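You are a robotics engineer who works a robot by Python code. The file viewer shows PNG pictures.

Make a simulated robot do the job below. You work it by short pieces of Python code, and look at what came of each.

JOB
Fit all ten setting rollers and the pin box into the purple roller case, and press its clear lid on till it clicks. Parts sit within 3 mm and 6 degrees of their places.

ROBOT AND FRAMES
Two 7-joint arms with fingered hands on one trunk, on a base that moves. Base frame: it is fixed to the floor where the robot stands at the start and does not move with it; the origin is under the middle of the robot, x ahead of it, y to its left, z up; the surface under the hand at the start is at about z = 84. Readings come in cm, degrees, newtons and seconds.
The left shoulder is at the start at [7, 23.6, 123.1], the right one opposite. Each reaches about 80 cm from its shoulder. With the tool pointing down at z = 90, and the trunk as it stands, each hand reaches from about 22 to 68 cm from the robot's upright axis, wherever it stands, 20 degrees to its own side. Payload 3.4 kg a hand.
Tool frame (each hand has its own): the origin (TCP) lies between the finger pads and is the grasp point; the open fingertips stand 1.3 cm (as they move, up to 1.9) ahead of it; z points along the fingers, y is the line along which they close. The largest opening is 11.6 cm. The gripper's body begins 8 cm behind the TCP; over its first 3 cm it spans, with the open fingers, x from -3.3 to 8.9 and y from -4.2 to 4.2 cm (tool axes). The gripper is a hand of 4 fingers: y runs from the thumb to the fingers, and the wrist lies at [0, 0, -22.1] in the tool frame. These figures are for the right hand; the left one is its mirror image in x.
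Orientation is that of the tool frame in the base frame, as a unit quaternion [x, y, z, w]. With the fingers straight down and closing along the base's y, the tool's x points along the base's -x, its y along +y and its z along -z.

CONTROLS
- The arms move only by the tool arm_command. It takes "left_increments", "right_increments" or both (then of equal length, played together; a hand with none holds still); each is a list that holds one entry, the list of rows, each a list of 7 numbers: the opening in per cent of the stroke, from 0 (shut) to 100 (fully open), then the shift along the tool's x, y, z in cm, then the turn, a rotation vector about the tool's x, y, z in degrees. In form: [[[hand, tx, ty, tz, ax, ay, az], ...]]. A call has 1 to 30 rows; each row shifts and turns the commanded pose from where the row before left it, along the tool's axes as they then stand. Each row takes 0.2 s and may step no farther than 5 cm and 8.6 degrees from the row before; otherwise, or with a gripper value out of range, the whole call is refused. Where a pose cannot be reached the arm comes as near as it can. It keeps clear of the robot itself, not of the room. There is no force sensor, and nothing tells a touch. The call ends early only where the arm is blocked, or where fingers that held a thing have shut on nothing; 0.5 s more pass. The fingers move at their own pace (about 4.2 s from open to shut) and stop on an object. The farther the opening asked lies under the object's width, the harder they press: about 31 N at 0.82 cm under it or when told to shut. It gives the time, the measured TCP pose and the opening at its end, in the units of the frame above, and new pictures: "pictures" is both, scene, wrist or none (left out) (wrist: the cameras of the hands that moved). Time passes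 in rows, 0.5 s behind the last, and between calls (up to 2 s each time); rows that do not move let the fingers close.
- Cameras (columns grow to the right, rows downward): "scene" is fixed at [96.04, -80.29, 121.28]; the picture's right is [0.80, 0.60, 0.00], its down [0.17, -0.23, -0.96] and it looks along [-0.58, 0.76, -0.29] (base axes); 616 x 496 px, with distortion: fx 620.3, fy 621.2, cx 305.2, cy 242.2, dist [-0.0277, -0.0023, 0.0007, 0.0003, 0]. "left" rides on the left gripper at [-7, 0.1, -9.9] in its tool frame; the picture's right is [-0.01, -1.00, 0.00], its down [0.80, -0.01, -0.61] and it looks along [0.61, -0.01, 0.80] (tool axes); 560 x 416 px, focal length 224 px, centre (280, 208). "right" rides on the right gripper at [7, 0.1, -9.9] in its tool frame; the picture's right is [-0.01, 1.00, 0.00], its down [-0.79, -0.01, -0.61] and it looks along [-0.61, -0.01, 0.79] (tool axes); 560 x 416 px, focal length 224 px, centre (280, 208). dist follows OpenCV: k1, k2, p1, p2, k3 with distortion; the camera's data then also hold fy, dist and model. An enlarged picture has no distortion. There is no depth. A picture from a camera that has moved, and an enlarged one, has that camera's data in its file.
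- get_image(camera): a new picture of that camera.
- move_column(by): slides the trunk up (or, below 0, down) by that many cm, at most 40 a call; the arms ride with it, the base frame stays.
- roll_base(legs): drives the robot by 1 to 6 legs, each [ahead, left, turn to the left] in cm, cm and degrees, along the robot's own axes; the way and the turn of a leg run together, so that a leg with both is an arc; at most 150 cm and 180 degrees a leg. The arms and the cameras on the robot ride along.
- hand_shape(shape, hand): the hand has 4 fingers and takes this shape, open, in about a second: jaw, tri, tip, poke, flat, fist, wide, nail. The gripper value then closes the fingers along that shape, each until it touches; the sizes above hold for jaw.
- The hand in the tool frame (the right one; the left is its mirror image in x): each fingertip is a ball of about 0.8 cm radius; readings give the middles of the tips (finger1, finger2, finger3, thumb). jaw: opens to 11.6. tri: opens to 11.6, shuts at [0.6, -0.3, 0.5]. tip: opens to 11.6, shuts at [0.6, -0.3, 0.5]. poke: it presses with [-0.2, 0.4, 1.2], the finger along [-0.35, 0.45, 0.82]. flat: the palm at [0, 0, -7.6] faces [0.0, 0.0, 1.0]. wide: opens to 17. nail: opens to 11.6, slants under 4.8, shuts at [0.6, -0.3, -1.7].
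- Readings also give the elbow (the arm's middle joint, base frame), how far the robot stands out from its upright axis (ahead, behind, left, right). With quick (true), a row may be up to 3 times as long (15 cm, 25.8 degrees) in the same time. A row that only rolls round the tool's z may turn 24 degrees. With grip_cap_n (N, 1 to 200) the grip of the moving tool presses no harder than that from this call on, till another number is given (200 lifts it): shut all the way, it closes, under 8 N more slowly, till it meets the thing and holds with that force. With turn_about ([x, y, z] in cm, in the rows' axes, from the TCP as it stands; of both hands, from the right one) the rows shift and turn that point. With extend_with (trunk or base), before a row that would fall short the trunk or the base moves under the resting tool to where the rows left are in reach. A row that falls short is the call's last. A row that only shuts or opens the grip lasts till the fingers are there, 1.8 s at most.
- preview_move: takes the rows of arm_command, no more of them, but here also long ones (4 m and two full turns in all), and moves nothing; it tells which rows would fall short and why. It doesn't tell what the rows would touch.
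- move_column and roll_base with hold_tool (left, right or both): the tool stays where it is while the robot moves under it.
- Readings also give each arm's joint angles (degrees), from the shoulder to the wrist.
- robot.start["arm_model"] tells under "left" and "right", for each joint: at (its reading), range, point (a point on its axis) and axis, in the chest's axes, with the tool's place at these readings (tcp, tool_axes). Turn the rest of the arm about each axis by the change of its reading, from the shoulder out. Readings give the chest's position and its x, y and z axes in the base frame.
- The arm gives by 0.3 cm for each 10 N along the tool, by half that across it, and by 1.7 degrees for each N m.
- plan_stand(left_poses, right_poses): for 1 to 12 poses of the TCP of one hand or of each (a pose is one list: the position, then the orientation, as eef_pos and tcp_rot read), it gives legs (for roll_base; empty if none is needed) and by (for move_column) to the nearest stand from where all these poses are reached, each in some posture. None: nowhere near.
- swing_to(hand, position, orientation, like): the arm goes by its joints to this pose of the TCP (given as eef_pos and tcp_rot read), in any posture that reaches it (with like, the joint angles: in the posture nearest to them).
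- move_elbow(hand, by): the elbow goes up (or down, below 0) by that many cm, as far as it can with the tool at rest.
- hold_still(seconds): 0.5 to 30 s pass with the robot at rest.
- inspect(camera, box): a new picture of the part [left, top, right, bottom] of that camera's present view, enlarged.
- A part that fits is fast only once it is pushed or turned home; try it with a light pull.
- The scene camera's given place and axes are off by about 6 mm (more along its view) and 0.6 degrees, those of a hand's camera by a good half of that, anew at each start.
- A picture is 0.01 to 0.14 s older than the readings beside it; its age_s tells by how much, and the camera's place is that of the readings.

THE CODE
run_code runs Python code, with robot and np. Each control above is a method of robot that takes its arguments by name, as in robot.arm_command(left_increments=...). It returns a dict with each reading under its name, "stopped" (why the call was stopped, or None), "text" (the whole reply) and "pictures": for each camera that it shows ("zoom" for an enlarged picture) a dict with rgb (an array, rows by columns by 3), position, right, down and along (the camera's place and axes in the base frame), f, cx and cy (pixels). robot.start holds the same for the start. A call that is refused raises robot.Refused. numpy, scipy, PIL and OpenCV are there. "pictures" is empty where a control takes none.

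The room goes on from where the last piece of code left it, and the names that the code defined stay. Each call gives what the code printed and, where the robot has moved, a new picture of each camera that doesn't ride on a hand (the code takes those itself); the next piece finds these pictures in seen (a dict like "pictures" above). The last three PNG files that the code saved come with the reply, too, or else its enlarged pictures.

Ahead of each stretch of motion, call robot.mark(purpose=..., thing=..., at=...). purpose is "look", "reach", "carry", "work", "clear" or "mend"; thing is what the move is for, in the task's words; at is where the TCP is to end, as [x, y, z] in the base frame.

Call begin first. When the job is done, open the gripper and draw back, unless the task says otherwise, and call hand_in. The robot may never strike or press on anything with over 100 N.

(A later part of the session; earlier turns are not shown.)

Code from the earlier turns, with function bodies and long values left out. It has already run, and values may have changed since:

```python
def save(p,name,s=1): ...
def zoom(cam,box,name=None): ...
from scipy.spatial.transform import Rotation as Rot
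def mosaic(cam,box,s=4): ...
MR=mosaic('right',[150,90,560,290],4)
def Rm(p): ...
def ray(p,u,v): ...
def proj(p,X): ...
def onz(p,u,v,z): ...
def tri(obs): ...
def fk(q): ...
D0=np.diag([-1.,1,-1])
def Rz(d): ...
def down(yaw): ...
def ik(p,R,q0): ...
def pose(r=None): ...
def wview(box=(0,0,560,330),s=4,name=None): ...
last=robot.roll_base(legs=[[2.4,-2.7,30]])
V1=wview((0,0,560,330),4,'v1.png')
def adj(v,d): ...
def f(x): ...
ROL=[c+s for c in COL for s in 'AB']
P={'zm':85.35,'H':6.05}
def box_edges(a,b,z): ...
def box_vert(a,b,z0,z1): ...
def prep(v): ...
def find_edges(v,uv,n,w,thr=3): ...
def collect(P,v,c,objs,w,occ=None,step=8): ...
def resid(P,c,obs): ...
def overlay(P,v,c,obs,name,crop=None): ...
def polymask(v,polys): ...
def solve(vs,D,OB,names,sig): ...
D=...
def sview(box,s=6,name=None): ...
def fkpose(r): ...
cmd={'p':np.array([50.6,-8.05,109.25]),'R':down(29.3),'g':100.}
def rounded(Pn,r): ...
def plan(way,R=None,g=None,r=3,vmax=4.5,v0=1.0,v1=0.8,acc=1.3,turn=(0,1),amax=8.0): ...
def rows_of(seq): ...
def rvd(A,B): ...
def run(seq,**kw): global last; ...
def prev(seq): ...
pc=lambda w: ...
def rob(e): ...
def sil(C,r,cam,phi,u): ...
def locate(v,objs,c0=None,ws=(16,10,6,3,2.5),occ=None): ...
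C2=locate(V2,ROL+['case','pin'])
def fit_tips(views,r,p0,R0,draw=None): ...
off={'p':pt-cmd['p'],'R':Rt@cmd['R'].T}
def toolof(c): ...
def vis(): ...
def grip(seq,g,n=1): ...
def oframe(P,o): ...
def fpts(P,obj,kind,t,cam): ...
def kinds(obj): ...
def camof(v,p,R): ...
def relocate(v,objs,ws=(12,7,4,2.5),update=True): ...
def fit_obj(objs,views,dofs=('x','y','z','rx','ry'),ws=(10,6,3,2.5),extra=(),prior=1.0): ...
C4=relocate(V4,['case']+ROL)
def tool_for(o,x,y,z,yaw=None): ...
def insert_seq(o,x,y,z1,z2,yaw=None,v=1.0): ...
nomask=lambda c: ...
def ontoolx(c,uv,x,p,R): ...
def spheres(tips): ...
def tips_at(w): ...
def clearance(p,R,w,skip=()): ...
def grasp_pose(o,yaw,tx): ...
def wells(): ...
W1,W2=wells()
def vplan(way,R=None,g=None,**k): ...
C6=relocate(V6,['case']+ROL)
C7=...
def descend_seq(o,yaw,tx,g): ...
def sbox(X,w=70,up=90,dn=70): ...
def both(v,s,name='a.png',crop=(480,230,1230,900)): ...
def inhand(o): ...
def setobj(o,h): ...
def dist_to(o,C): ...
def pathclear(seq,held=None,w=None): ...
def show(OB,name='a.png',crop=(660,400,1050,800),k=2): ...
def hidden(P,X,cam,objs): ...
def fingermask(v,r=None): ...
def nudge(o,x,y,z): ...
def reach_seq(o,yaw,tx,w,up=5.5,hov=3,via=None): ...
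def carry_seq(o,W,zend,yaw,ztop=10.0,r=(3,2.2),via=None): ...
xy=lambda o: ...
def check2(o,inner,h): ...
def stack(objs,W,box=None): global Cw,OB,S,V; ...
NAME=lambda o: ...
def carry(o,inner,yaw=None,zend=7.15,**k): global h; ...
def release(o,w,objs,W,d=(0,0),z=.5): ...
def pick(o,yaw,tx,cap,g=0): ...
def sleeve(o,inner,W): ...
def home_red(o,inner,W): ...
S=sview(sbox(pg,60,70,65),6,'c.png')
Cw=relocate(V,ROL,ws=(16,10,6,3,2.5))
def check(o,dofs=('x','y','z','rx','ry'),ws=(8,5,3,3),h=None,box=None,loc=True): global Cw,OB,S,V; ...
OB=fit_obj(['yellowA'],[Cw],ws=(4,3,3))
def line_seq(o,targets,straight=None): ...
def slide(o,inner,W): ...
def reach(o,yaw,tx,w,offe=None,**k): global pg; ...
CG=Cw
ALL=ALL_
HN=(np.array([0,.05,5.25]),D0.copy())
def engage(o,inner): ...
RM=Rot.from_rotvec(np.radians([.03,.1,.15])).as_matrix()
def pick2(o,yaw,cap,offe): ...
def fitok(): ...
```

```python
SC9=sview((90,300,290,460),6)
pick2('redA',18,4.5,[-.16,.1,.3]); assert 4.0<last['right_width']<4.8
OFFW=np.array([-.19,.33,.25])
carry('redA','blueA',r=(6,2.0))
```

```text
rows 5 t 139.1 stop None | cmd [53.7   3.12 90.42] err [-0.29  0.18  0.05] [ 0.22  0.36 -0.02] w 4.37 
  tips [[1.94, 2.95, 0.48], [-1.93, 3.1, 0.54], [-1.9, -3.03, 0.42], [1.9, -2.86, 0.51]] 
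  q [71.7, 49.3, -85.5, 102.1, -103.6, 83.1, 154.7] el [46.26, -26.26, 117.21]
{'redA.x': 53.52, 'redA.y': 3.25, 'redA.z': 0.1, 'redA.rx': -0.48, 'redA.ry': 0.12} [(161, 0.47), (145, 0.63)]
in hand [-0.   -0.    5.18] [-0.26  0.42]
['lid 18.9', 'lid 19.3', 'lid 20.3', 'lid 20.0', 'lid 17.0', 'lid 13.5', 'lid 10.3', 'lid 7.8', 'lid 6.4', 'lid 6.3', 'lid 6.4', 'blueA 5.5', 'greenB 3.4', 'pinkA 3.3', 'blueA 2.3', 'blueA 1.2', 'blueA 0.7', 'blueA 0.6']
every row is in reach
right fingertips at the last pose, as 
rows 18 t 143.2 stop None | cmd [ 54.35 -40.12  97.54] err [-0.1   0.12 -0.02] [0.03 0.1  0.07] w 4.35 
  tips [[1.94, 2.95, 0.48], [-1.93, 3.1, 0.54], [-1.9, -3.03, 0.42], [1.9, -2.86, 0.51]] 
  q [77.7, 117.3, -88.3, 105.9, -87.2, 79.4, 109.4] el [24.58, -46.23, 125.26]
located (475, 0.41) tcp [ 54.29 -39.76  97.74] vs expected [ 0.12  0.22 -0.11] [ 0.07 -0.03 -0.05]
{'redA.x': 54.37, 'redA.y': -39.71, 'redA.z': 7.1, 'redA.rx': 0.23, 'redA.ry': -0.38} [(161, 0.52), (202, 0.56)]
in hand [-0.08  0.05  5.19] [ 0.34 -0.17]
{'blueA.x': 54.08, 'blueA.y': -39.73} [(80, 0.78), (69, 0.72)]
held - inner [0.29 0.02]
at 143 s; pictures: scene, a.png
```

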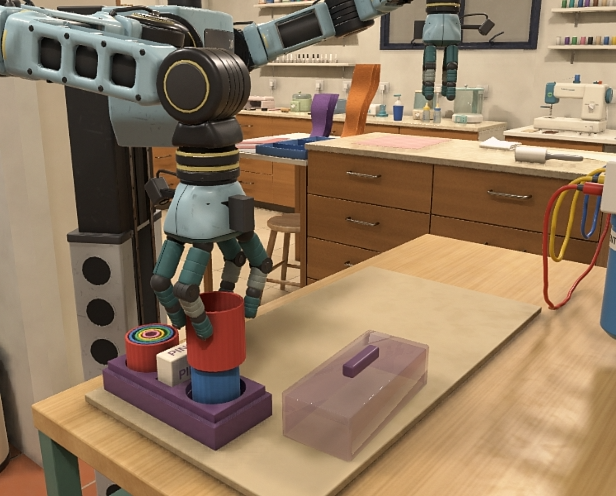

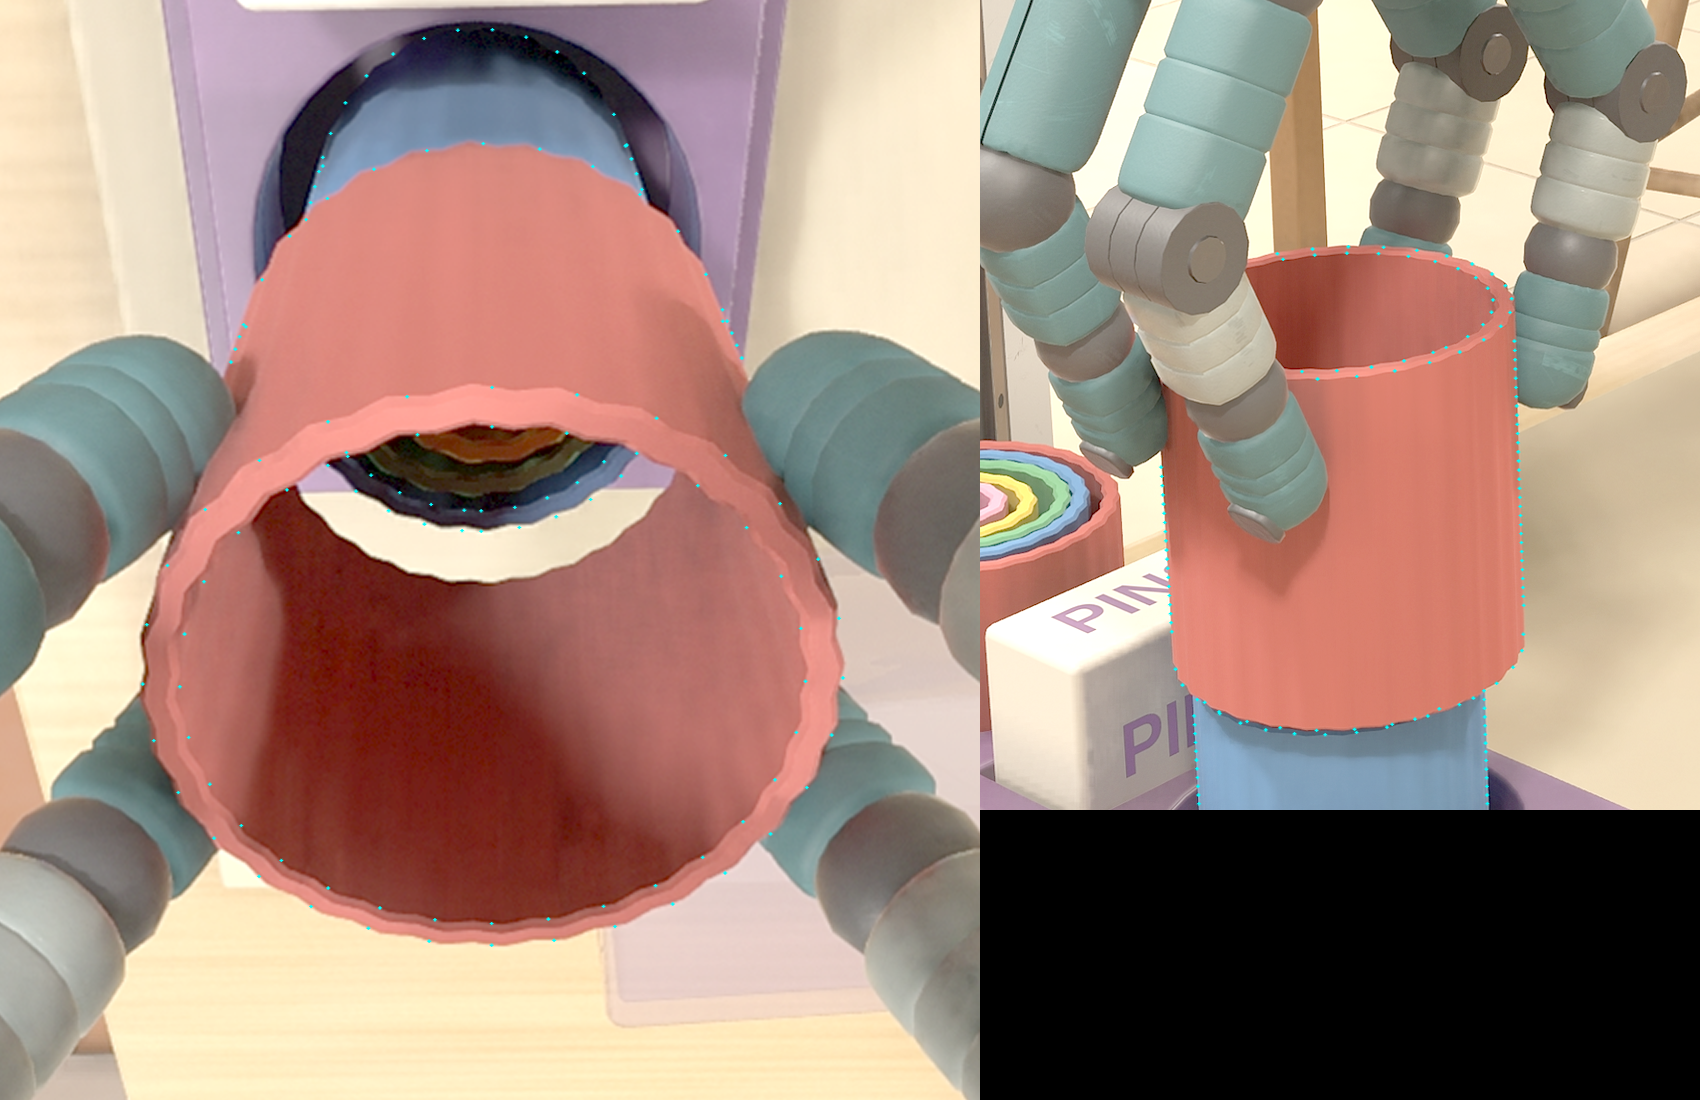

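```python
ALL_=ALL; ALL=[o for o in ALL if o!='redA']; sv=off['p'].copy(); off['p']=sv+[0,40,0]
fit_obj(['blueA'],[SC9],('x','y'),ws=(6,4,3,3)); b1=xy('blueA')
Pk=dict(P); fit_obj(['case'],[SC9],('x','y','yaw'),ws=(4,3,3)); P.update(Pk)
ALL=ALL_; off['p']=sv
fit_obj(['blueA'],[Cw,S],('x','y'),ws=(3,3)); print(b1,xy('blueA'))
```

```text
{'blueA.x': 54.1, 'blueA.y': -39.75} [(209, 0.82)]
{'case.x': 48.89, 'case.y': -39.61, 'case.yaw': -1.55} [(574, 0.34)]
{'blueA.x': 54.08, 'blueA.y': -39.73} [(80, 0.74), (67, 0.71)]
[ 54.1  -39.75] [ 54.08 -39.73]
at 143 s; pictures: none, as the robot has not moved
```

```python
P['blueA.x'],P['blueA.y']=54.11,-39.76
engage('redA','blueA'); assert fitok(); slide('redA','blueA',W2); assert fitok() and np.linalg.norm(xy('redA')-W2[:2])<.2
home_red('redA','blueA',W2)
```

```text
rows 3 t 144.2 stop None | cmd [ 54.17 -40.16  96.63] err [-0.18  0.21  0.07] [0.03 0.1  0.07] w 4.35 
  tips [[1.94, 2.95, 0.48], [-1.93, 3.1, 0.54], [-1.9, -3.03, 0.42], [1.9, -2.86, 0.51]] 
  q [77.2, 117.5, -89.7, 106.2, -87.5, 77.6, 109.4] el [24.73, -46.23, 125.22]
located (537, 0.62) tcp [ 54.03 -39.83  96.87] vs expected [-0.07 -0.03  0.03] [-0.1  -0.04 -0.1 ]
{'redA.x': 54.12, 'redA.y': -39.79, 'redA.z': 6.22, 'redA.rx': 0.06, 'redA.ry': -0.36} [(158, 0.47), (202, 0.54)]
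in hand [-0.08  0.05  5.2 ] [ 0.29 -0.1 ]
{'blueA.x': 54.08, 'blueA.y': -39.73} [(78, 0.77), (56, 0.78)]
held - inner [ 0.04 -0.06]
rows 4 t 145.3 stop None | cmd [ 54.12 -40.12  94.26] err [-0.23  0.11 -0.02] [0.03 0.1  0.07] w 4.35 
  tips [[1.94, 2.95, 0.48], [-1.93, 3.1, 0.54], [-1.9, -3.03, 0.42], [1.9, -2.86, 0.51]] 
  q [75.9, 116.4, -93.0, 105.7, -88.2, 73.2, 109.8] el [24.93, -46.1, 125.43]
located (617, 0.53) tcp [ 53.95 -39.74  94.53] vs expected [-0.03  0.05  0.02] [-0.06  0.04  0.06]
{'redA.x': 54.03, 'redA.y': -39.71, 'redA.z': 3.88, 'redA.rx': -0.04, 'redA.ry': -0.27} [(160, 0.36), (203, 0.54)]
in hand [-0.07  0.04  5.2 ] [ 0.24 -0.06]
{'blueA.x': 54.07, 'blueA.y': -39.74} [(74, 0.6), (18, 1.77)]
held - inner [-0.05  0.03]
off well [-0.03  0.04] [0.02 0.01]
rows 6 t 146.9 stop None | cmd [ 54.14 -40.15  90.9 ] err [-0.14  0.13  0.05] [0.03 0.1  0.07] w 4.35 
  tips [[1.94, 2.95, 0.48], [-1.93, 3.1, 0.54], [-1.9, -3.03, 0.42], [1.9, -2.86, 0.51]] 
  q [74.0, 114.0, -97.4, 103.8, -88.8, 66.9, 110.0] el [26.05, -46.02, 124.97]
located (725, 0.53) tcp [ 53.93 -39.77  91.19] vs expected [-0.05 -0.    0.02] [ 0.04  0.01 -0.  ]
{'redA.x': 54.01, 'redA.y': -39.74, 'redA.z': 0.54, 'redA.rx': 0.07, 'redA.ry': -0.35} [(129, 0.28), (128, 0.52)]
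in hand [-0.08  0.04  5.2 ] [ 0.33 -0.13]
{'blueA.x': 54.08, 'blueA.y': -39.74} [(136, 0.72), (79, 0.74)]
held - inner [-0.06 -0.  ]
off well [-0.04  0.01]
at 147 s; pictures: scene, a.png
```

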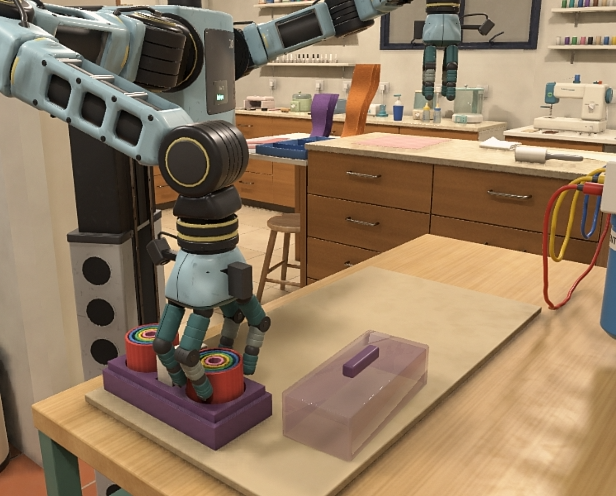

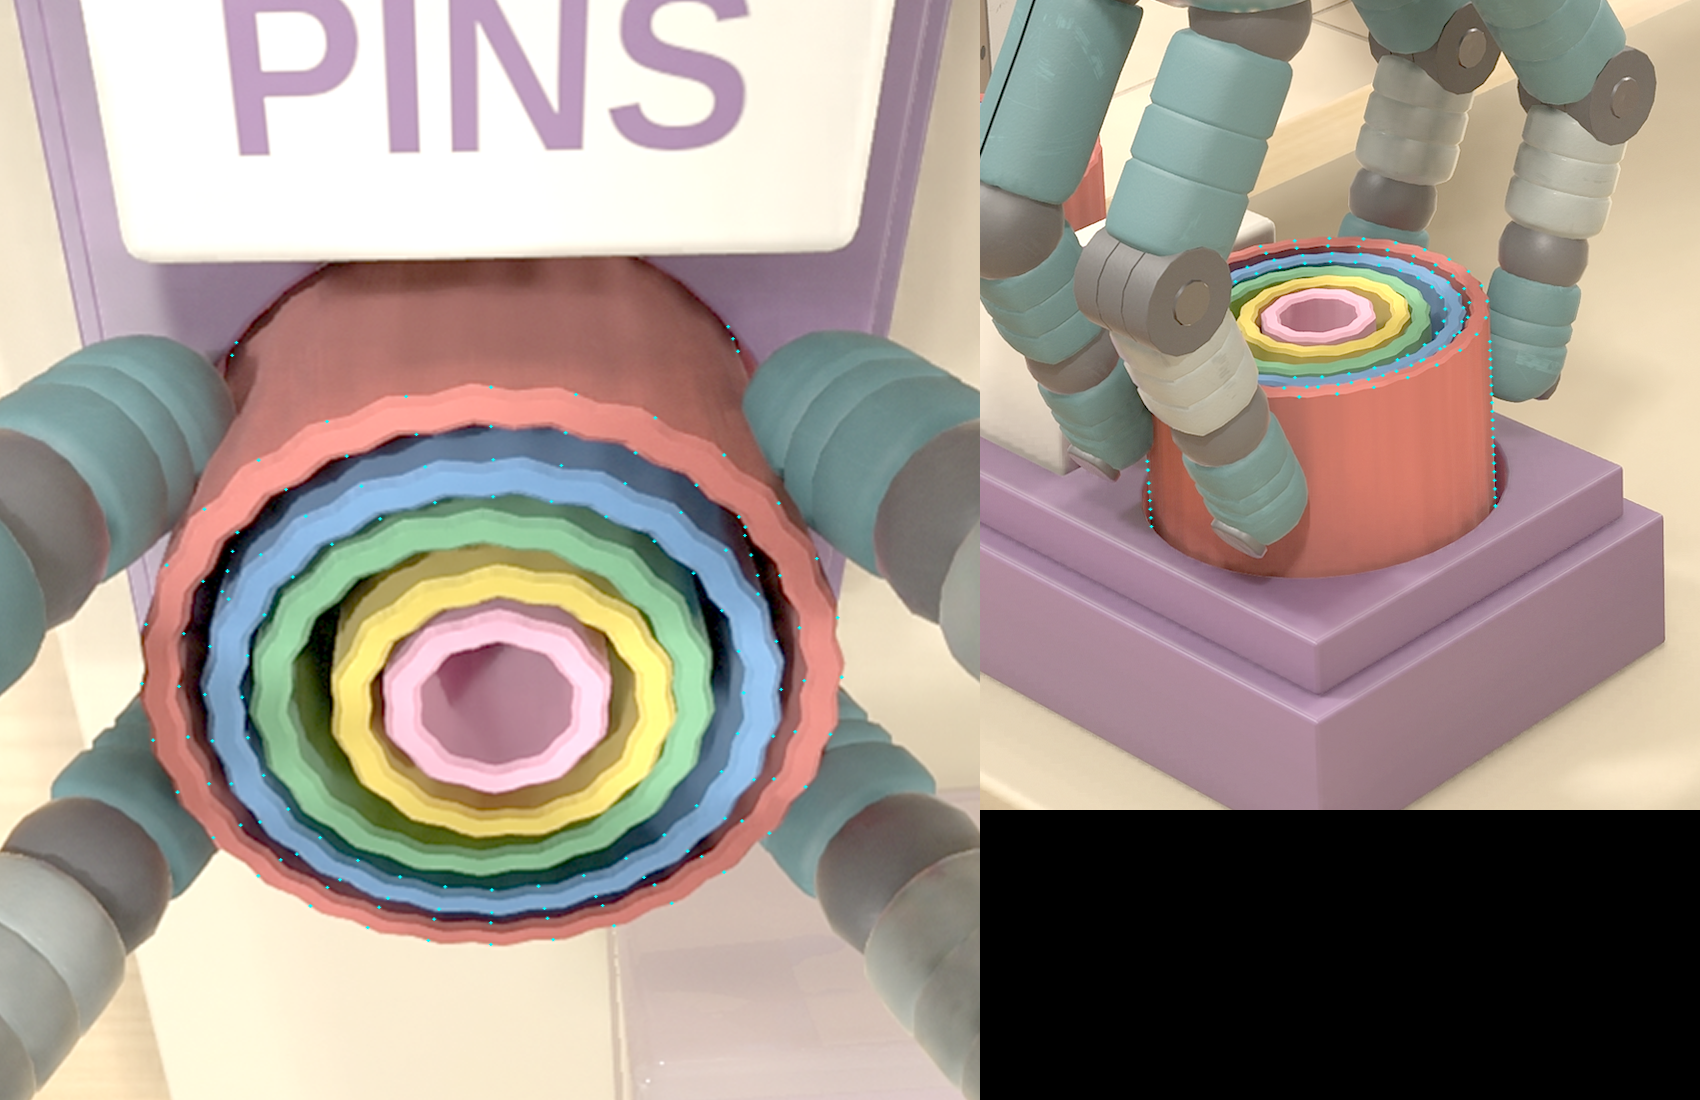

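```python
ST2=['pinkA','yellowA','greenB','blueA','redA']; CW2a=Cw
robot.mark(purpose='clear',thing='red setting roller',at=list(map(float,vis()[0]))); run(grip([],pc(6.3))); stack(ST2,W2); CW2b=Cw
assert max(np.linalg.norm(xy(o)-W2[:2]) for o in ST2)<.22
off['R']=RM.copy(); offe=np.array([-.22,.27,.22]); ex=off['p']-offe
pl=np.array([P['lid.x'],P['lid.y'],89.4]); Rl=down(P['lid.yaw']); p0,_=vis()
seq=vplan([p0+[0,0,4.6],pl+ex+[0,0,6],pl+ex+[0,0,3.6]],Rl,pc(9.7),r=[2.0,2.2],turn=(.14,.95),v0=.8)
print(pathclear(seq,None,6.3),pathclear(seq),clearance(pl,Rl,9.7)); t=prev(seq+[(pl-offe,seq[-1][1],seq[-1][2])]); print(t); assert t.startswith('every')
```

```text
rows 1 t 147.8 stop None | cmd [ 54.14 -40.15  90.9 ] err [-0.16  0.13  0.05] [0.03 0.1  0.07] w 6.25 
  tips [[1.9, 3.82, 0.51], [-1.94, 4.07, 0.53], [-1.89, -3.96, 0.49], [1.9, -4.01, 0.48]] 
  q [74.0, 114.0, -97.4, 103.8, -88.9, 66.9, 110.0] el [26.05, -46.02, 124.97]
located (297, 0.3) tcp [ 53.91 -39.78  91.17] vs expected [-0.02 -0.01 -0.02] [ 0.01 -0.08 -0.03]
{'pinkA.x': 53.98, 'pinkA.y': -39.69, 'yellowA.x': 54.04, 'yellowA.y': -39.64, 'greenB.x': 54.02, 'greenB.y': -39.83, 'blueA.x': 54.07, 'blueA.y': -39.74, 'redA.x': 53.95, 'redA.y': -39.76} [(667, 0.6), (517, 0.8)]
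{'pinkA': [-0.08, 0.05], 'yellowA': [-0.01, 0.11], 'greenB': [-0.04, -0.08], 'blueA': [0.02, 0.01], 'redA': [-0.1, -0.01]}
['redA 0.6', 'redA 0.8', 'redA 2.1', 'redA 2.3', 'blueA 2.2', 'redA 2.3', 'redA 2.8', 'redA 3.8', 'lid 3.8', 'lid 3.0', 'lid 2.7', 'lid 2.8', 'lid 2.9', 'lid 3.1', 'lid 2.0', 'lid 1.4'] ['redA 2.0', 'redA 2.2', 'redA 2.9', 'redA 2.6', 'redA 2.5', 'redA 2.8', 'redA 3.6', 'lid 4.0', 'lid 4.0', 'lid 3.5', 'lid 3.1', 'lid 3.5', 'lid 3.8', 'lid 3.4', 'lid 2.5', 'lid 2.0'] [('lid', 0.69), ('case', 4.69), ('redA', 6.59), ('blueA', 7.0)]
every row is in reach
right fingertips at the last pose, as now bent (base frame): [[61.1, -31.0, 88.6], [60.8, -27.2, 88.6], [68.7, -26.7, 88.6], [69.0, -30.5, 88.6]]
at 148 s; pictures: scene, a.png
```

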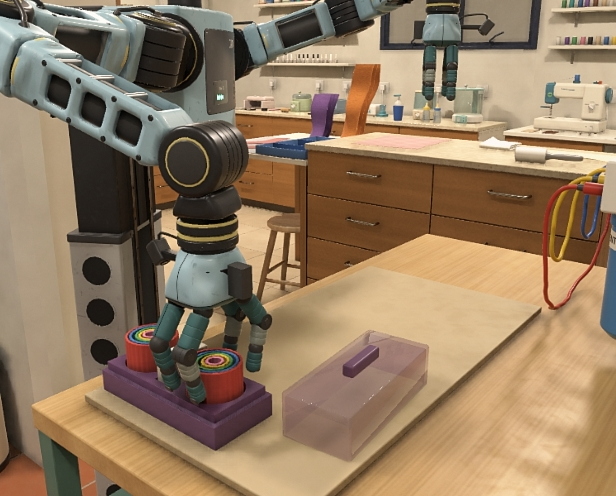

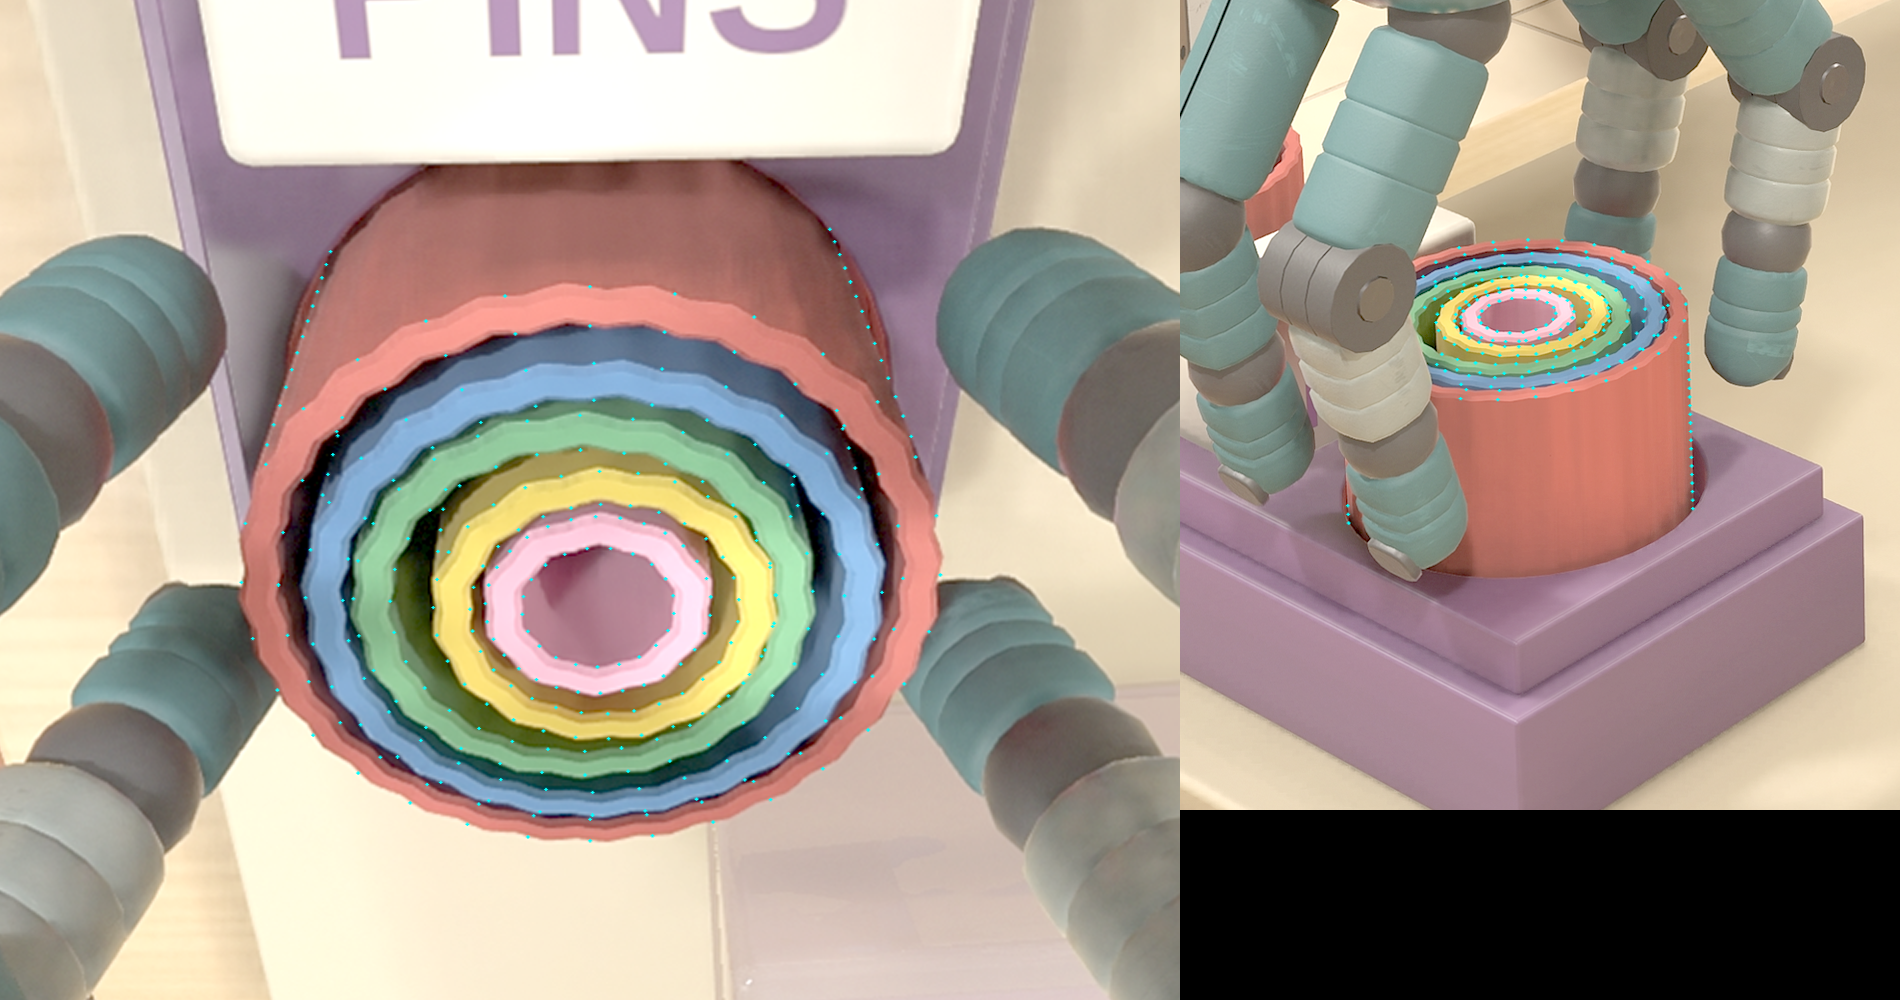

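```python
SL0=sview((265,310,445,475),6)
robot.mark(purpose='reach',thing='clear lid',at=list(map(float,pl))); run(seq); off['p']=offe.copy()
VL=wview((0,0,560,330),3,'b.png'); SL1=sview((90,290,445,475),5,'c.png')
CL=relocate(VL,['case','lid']+ROL,ws=(16,10,6,3,2.5)); hh=inhand('lid'); print(hh[0],rvd(hh[1],D0))
```

```text
rows 16 t 151.4 stop None | cmd [ 65.16 -28.97  92.78] err [-0.26  0.27 -0.2 ] [ 0.02  0.42 -0.01] w 9.68 
  tips [[1.89, 5.54, 0.48], [-1.9, 5.59, 0.42], [-1.9, -5.58, 0.48], [1.86, -5.6, 0.49]] 
  q [72.7, 86.9, -86.1, 87.2, -90.2, 76.7, 26.3] el [37.39, -40.54, 121.94]
located (436, 0.33) tcp [ 64.8  -28.56  92.96] vs expected [-0.14  0.14 -0.04] [-0.13  0.11 -0.07]
[ 0.13 -0.15  7.5 ] [ 0.12 -0.12 -0.07]
at 151 s; pictures: scene, b.png, c.png
```

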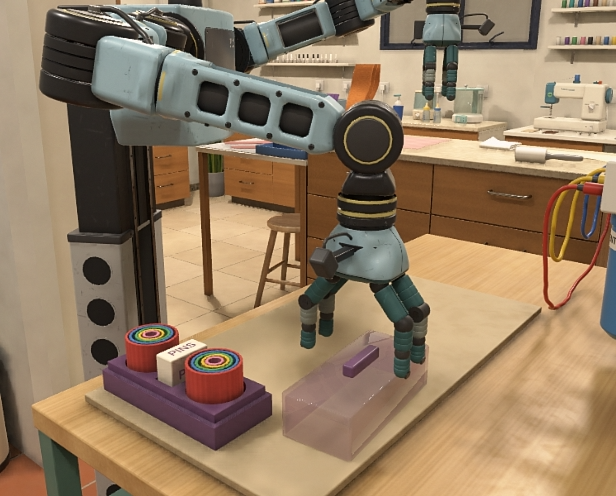

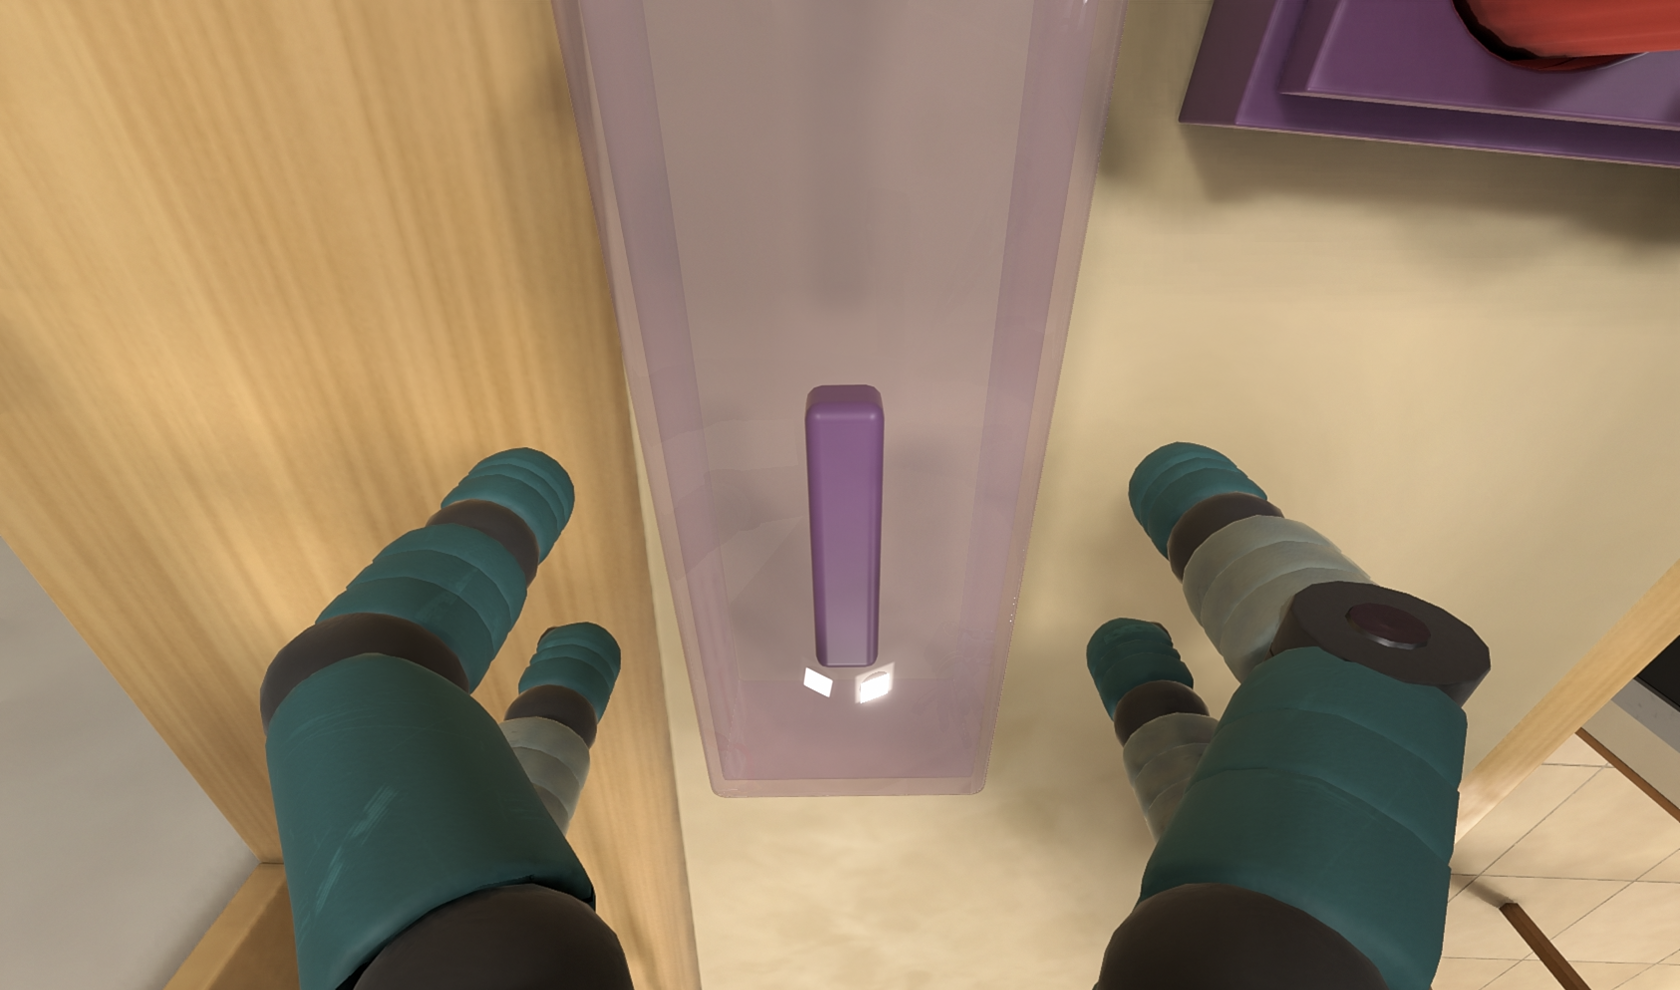

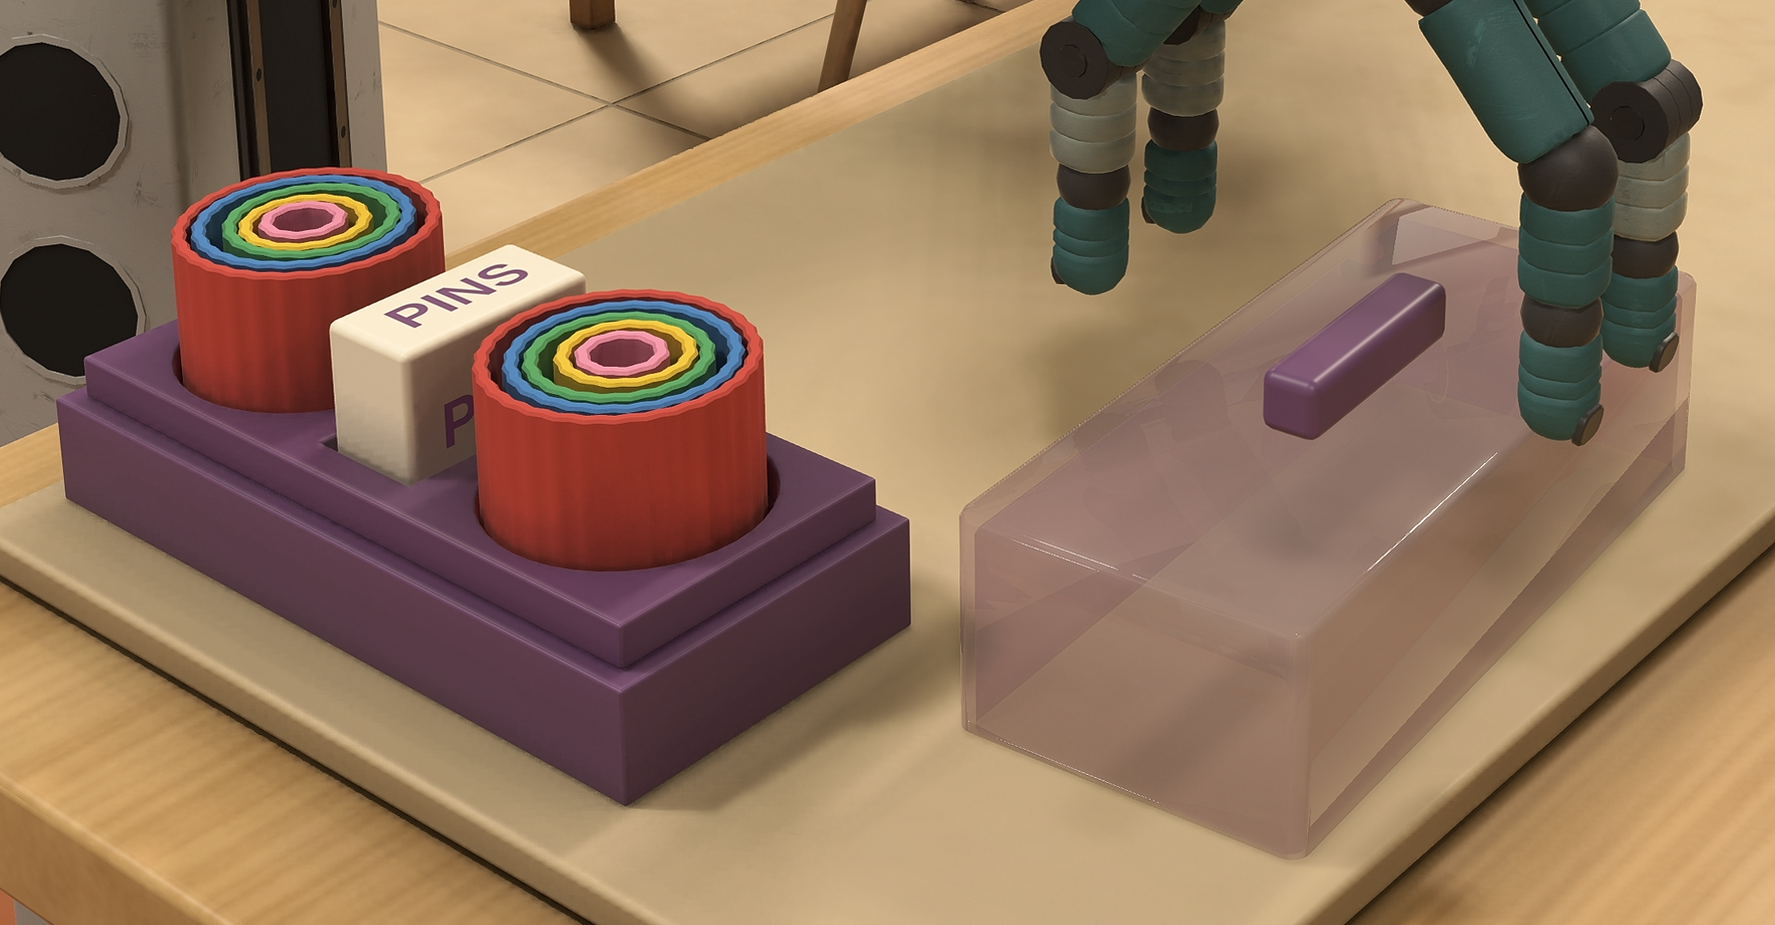

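```python
off['p']=off['p']+.5*(offe-off['p']); Rc=off['R'].T@Rl; hgt=vis()[0][2]-pl[2]
run(grip([(pl+[0,0,hgt*u]-off['p'],Rc,cmd['g']) for u in(.78,.4,.1,0)],0),grip_cap_n=20)
VL2=wview((0,0,560,330),3,'b.png'); SL2=sview((265,280,445,475),6)
CL2=relocate(VL2,['case','lid']+ROL,ws=(16,10,6,3,2.5))
OB=fit_obj(['lid'],[CL2,SL2],('x','y','z','rx','ry','yaw'),ws=(8,5,3,3)); hh=inhand('lid'); print(hh[0],rvd(hh[1],D0))
overlay(P,SL2,SL2,OB[1][1],'c.png'); overlay(P,CL2,CL2,OB[0][1],'b.png')
```

```text
rows 5 t 154.1 stop None | cmd [ 65.23 -29.04  89.2 ] err [-0.08  0.26 -0.06] [-0.11  0.54 -0.16] w 7.31 
  tips [[1.92, 4.58, 0.47], [-1.88, 4.62, 0.49], [-1.9, -4.44, 0.52], [1.81, -4.52, 0.35]] 
  q [69.1, 84.5, -88.0, 84.2, -90.0, 71.2, 25.7] el [38.14, -40.11, 121.36]
located (330, 0.63) tcp [ 65.   -28.62  89.4 ] vs expected [ 0.06  0.08 -0.  ] [-0.07  1.07 -0.04]
{'lid.x': 64.96, 'lid.y': -28.68, 'lid.z': -0.0, 'lid.rx': -0.05, 'lid.ry': -0.28, 'lid.yaw': 93.63} [(342, 1.0), (519, 0.91)]
[ 0.05 -0.03  3.95] [ 1.35  0.06 -0.18]
at 154 s; pictures: scene, c.png, b.png
```

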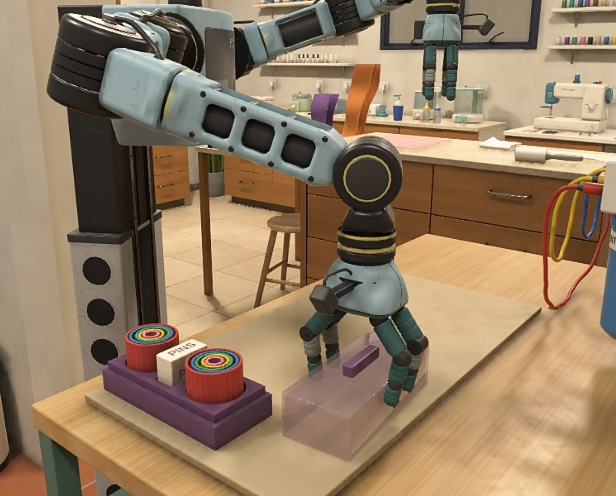

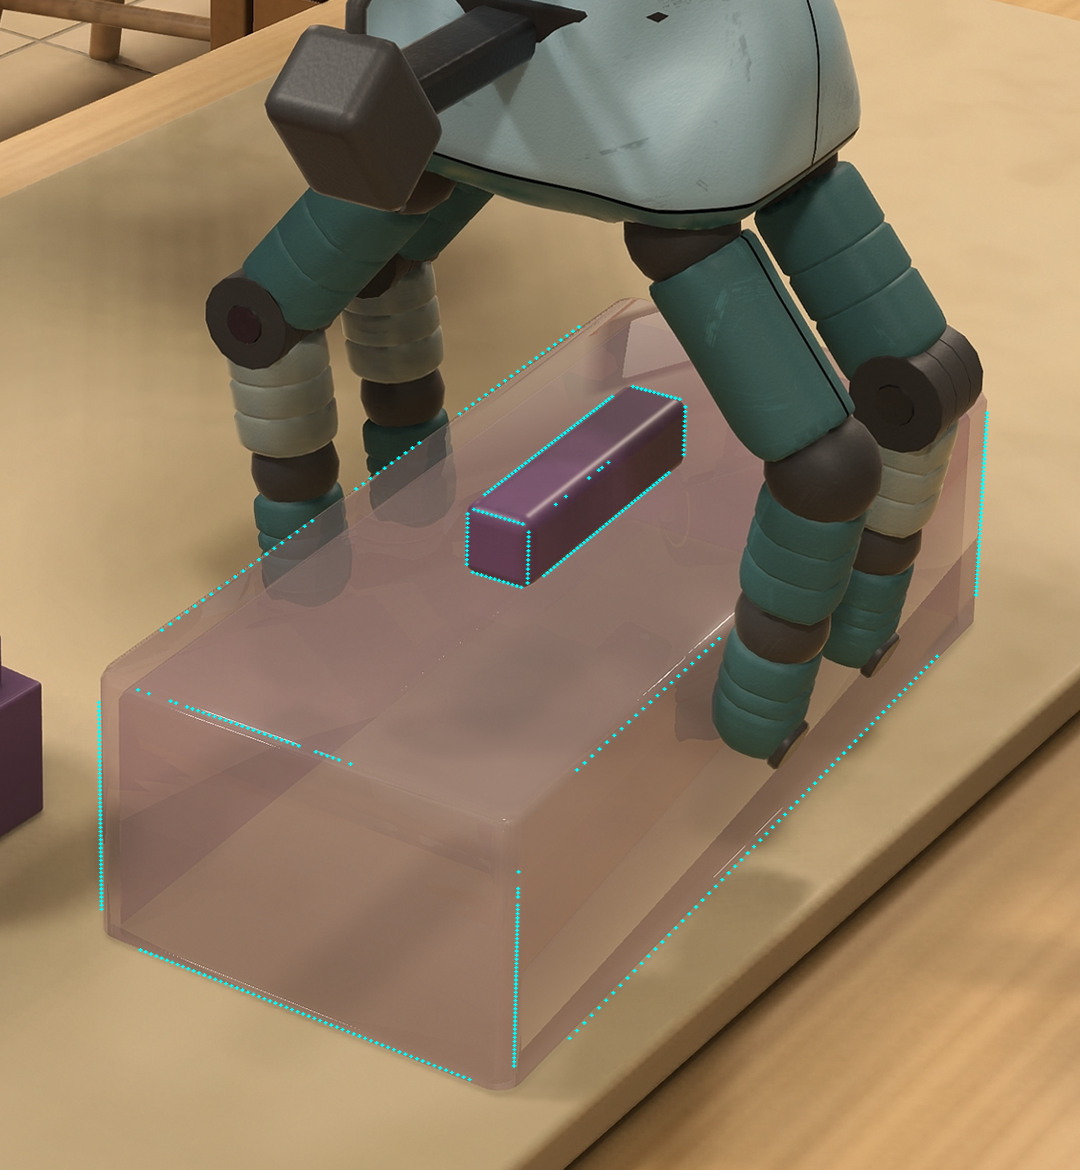

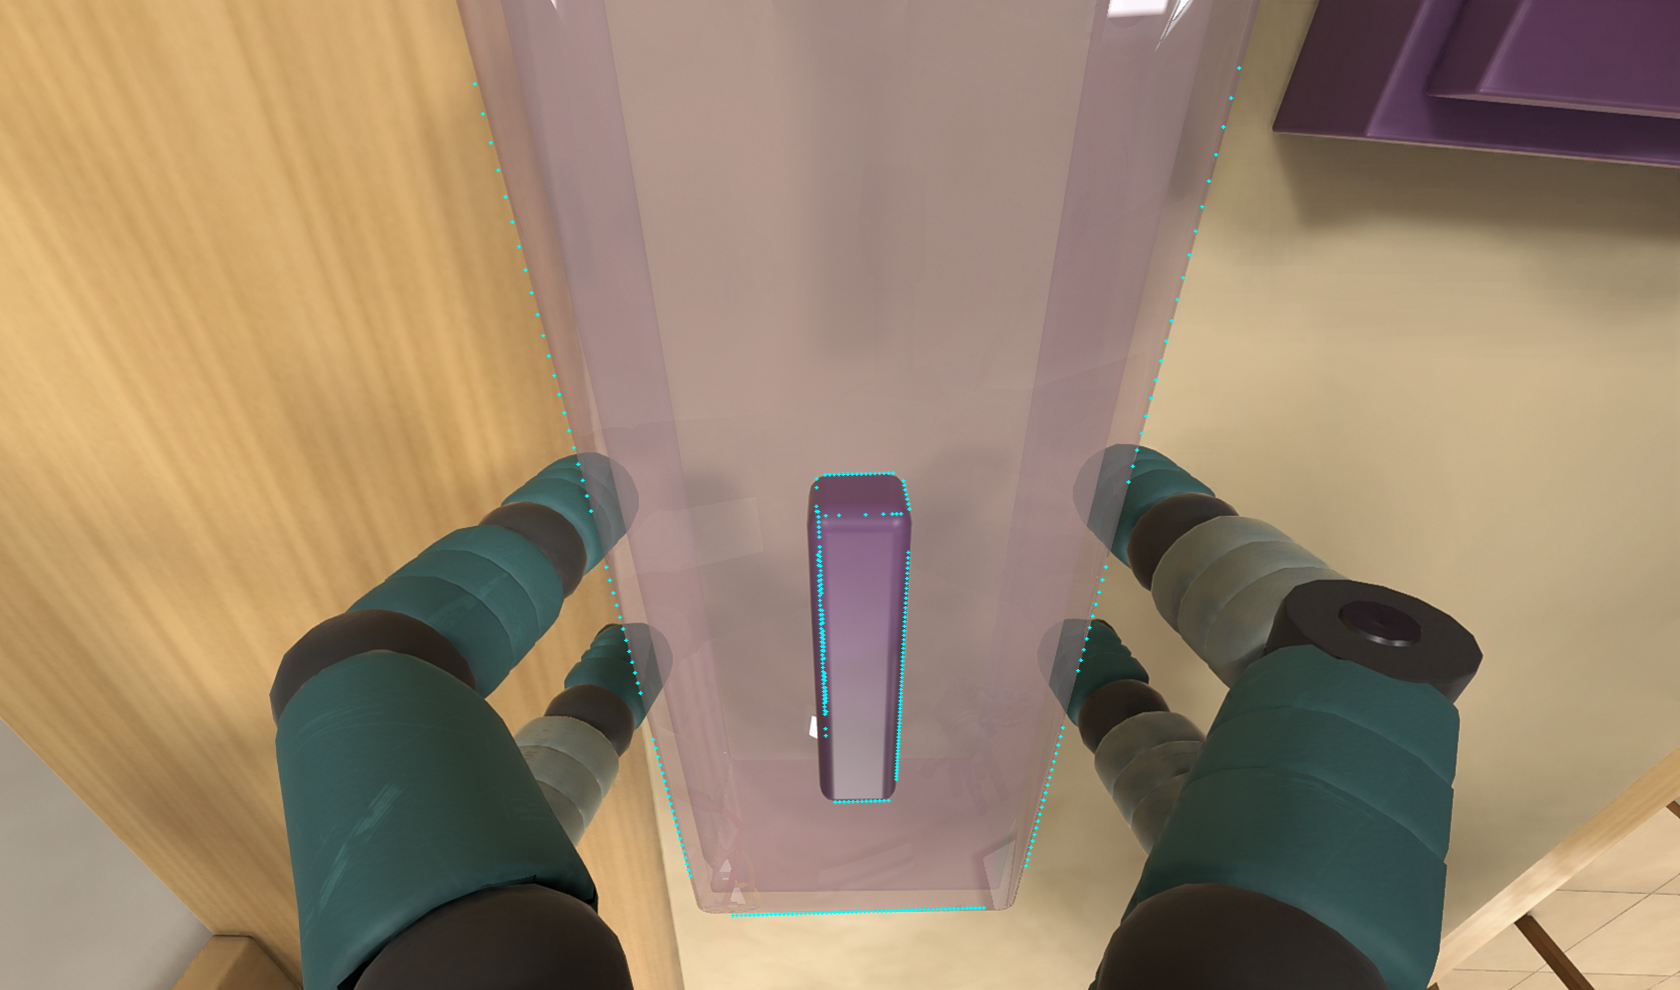

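```python
import itertools
EDG=[(ax,s1,s2) for ax in range(3) for s1 in(-1,1) for s2 in(-1,1)]
def rb_spec(P,obj,k):
    g=lambda n:P[obj+'.'+n]
    if k=='B': return np.array([g('a'),g('b'),(g('h')-g('z0'))/2]),np.array([0,0,(g('h')+g('z0'))/2]),g('r')
    return np.array([g('ha'),g('hb'),(g('hh')-g('h0'))/2]),np.array([0,0,(g('hh')+g('h0'))/2]),g('hr')
def rb_edge(P,obj,kind,t,cam):
    o,R=oframe(P,obj); hs,c0,r=rb_spec(P,obj,kind[0]); ax,s1,s2=EDG[int(kind[1:])]; i,j=[k for k in range(3) if k!=ax]
    cl=(cam-o)@R-c0; e=np.array([s1*(hs[i]-r),s2*(hs[j]-r)]); d=cl[[i,j]]-e; L=np.linalg.norm(d); d=d/L
    n=np.array([-d[1],d[0]]); n=n if n@[s1,s2]>0 else -n; k=min(r/L,.9); n=n*np.sqrt(1-k*k)+d*k
    X=np.zeros((len(t),3)); X[:,ax]=(2*t-1)*(hs[ax]-r); X[:,i],X[:,j]=e+r*n
    return o+(X+c0)@R.T,(n[0]*s1>0.01 and n[1]*s2>0.01)
if 'fpts_old' not in globals(): fpts_old=fpts; kinds_old=kinds
def fpts(P,obj,kind,t,cam): return rb_edge(P,obj,kind,np.asarray(t),cam)[0] if obj in('lid','mat') else fpts_old(P,obj,kind,t,cam)
def hid2(P,X,c,objs,obj,kind):
    cam=np.array(c['position']); sv=off['p']; off['p']=sv+[0,0,500]
    h=hidden(P,X,cam,[o for o in objs if o not in('lid','mat')]); off['p']=sv
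    d=cam-X; L=np.linalg.norm(d,axis=1,keepdims=True); d=d/L
    if 'lid' in objs:
        s=np.arange(.1,35,.1); p,R=oframe(P,'lid'); q=(X[:,None]+d[:,None]*np.minimum(s[None],L)[...,None]-p)@R
        for k in (['H'] if (obj,kind[0])==('lid','B') else [] if obj=='lid' else ['B','H']):
            hs,c0,r=rb_spec(P,'lid',k); h|=(np.abs(q-c0)<hs+.05).all(-1).any(1)
    for C,r in c.get('fs',[]):
        w=C-X; a=np.maximum((w*d).sum(1),0); h|=np.linalg.norm(w-d*a[:,None],axis=1)<r+.08
    return h
def collect(P,v,c,objs,w,occ=None,step=8):
    obs=[]; cam=np.array(c['position']); Rc=Rm(c)
    for o in objs:
        rb=o in('lid','mat')
        for k in ([b+str(i) for b in('BH' if o=='lid' else 'B') for i in range(12)] if rb else kinds_old(o)):
            if rb:
                tt=np.linspace(.01,.99,400); X,ok=rb_edge(P,o,k,tt,cam)
                if not ok: continue
                m=((X-cam)@Rc)[:,2]>2; uv=proj(c,X); H_,W_=v['rgb'].shape[:2]; m&=(uv[:,0]>0)&(uv[:,0]<W_)&(uv[:,1]>0)&(uv[:,1]<H_)
                if m.sum()<3: continue
                sl=np.r_[0,np.cumsum(np.linalg.norm(np.diff(uv[m],axis=0),axis=1))]; t=np.interp(np.linspace(0,sl[-1],int(np.clip(sl[-1]/step,4,70))),sl,tt[m])
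            else:
                X=fpts(P,o,k,np.linspace(0,1,20),cam)
                if (((X-cam)@Rc)[:,2]<2).any(): continue
                L=np.linalg.norm(np.diff(proj(c,X),axis=0),axis=1).sum(); N=int(np.clip(L/step,4,60))
                t=np.arange(N)/N if k in('to','ti','bo','well0','well1') else np.linspace(.1,.9,N)
            X=fpts(P,o,k,t,cam); uv=proj(c,X); T=proj(c,fpts(P,o,k,t+1e-3,cam))-uv; n=T[:,::-1]*[1,-1]; n/=np.linalg.norm(n,axis=1,keepdims=True)+1e-12
            e,ok=find_edges(v,uv,n,w); ok&=~hid2(P,X,c,occ or objs,o,k)
            if ok.sum()>2: obs.append((o,k,t[ok],e[ok],n[ok]))
    return obs
def setfs(c,tool,tips): c['fs']=[(tool[0]+tool[1]@C,r) for C,r in spheres(tips)]; return c
setfs(CL,toolof(CL),tips_at(9.6)); setfs(SL1,toolof(CL),tips_at(9.6)); setfs(CG,toolof(CG),tips_at(4.1)); setfs(CW2b,toolof(CW2b),tips_at(6.3)); setfs(CW2a,toolof(CW2a),tips_at(4.4))
for c,w in((C2,4.2),(C4,2.1),(C6,3.6),(C7,3.7)): c.pop('mask',None); setfs(c,toolof(c),tips_at(w))
mr=adj(MR,D[1]); v1=adj(V1,D[3])
cs=[onz(mr,42,40,85.45),onz(v1,1810,435,85.45),onz(v1,1283,970,85.45)]; print(cs)
cm=(cs[0]+cs[2])/2; P.update({'mat.x':cm[0],'mat.y':cm[1],'mat.yaw':-1.3,'mat.a':np.linalg.norm(cs[2]-cs[1])/2,'mat.b':np.linalg.norm(cs[0]-cs[1])/2,'mat.h':0,'mat.z0':-.8,'mat.r':.15})
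P.update({'lid.x':64.94,'lid.y':-28.7,'lid.z':0,'lid.rx':0,'lid.ry':0,'lid.yaw':93.49,'lid.a':9.18,'lid.b':4.04,'lid.h':4.95,'lid.z0':0,'lid.r':.2,'lid.ha':3.0,'lid.hb':.65,'lid.h0':4.95,'lid.hh':6.3,'lid.hr':.2})
ALL_=ALL; ALL=['lid','case']
viewsL=[SL0,SL1,CG,mr,v1,C4,C7,CW2b]
OBL=fit_obj(['lid'],viewsL,('x','y','yaw'),ws=(7,5,3,3),extra=['lid.'+k for k in 'a b h z0 r ha hb h0 hh hr'.split()])
OBM=fit_obj(['mat'],[mr,v1,C2,C4,C6,CW2a,CW2b,CG],('x','y','yaw'),ws=(14,10,6,3,3),extra=['mat.a','mat.b','mat.r']); ALL=ALL_
overlay(P,SL0,SL0,OBL[0][1],'a.png'); overlay(P,CW2b,CW2b,[ob for c,ob in OBM if c is CW2b][0],'b.png')
```

```text
[array([ 38.45, -45.31,  85.45]), array([40.02, 13.85, 85.45]), array([71.41, 12.98, 85.45])]
{'lid.x': 64.94, 'lid.y': -28.71, 'lid.yaw': 93.38, 'lid.a': 9.19, 'lid.b': 4.06, 'lid.h': 5.04, 'lid.z0': -0.21, 'lid.r': 0.47, 'lid.ha': 2.95, 'lid.hb': 0.66, 'lid.h0': 4.96, 'lid.hh': 6.3, 'lid.hr': 0.21} [(468, 0.41), (384, 0.28), (211, 0.8), (247, 0.24), (293, 0.39), (155, 0.69), (178, 0.41), (163, 0.5)]
{'mat.x': 55.1, 'mat.y': -16.16, 'mat.yaw': -1.45, 'mat.a': 15.79, 'mat.b': 29.74, 'mat.r': 0.15} [(201, 0.55), (131, 0.55), (102, 0.28), (103, 0.39), (92, 0.39), (65, 0.34), (68, 0.45), (24, 0.86)]
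at 154 s; pictures: a.png, b.png
```

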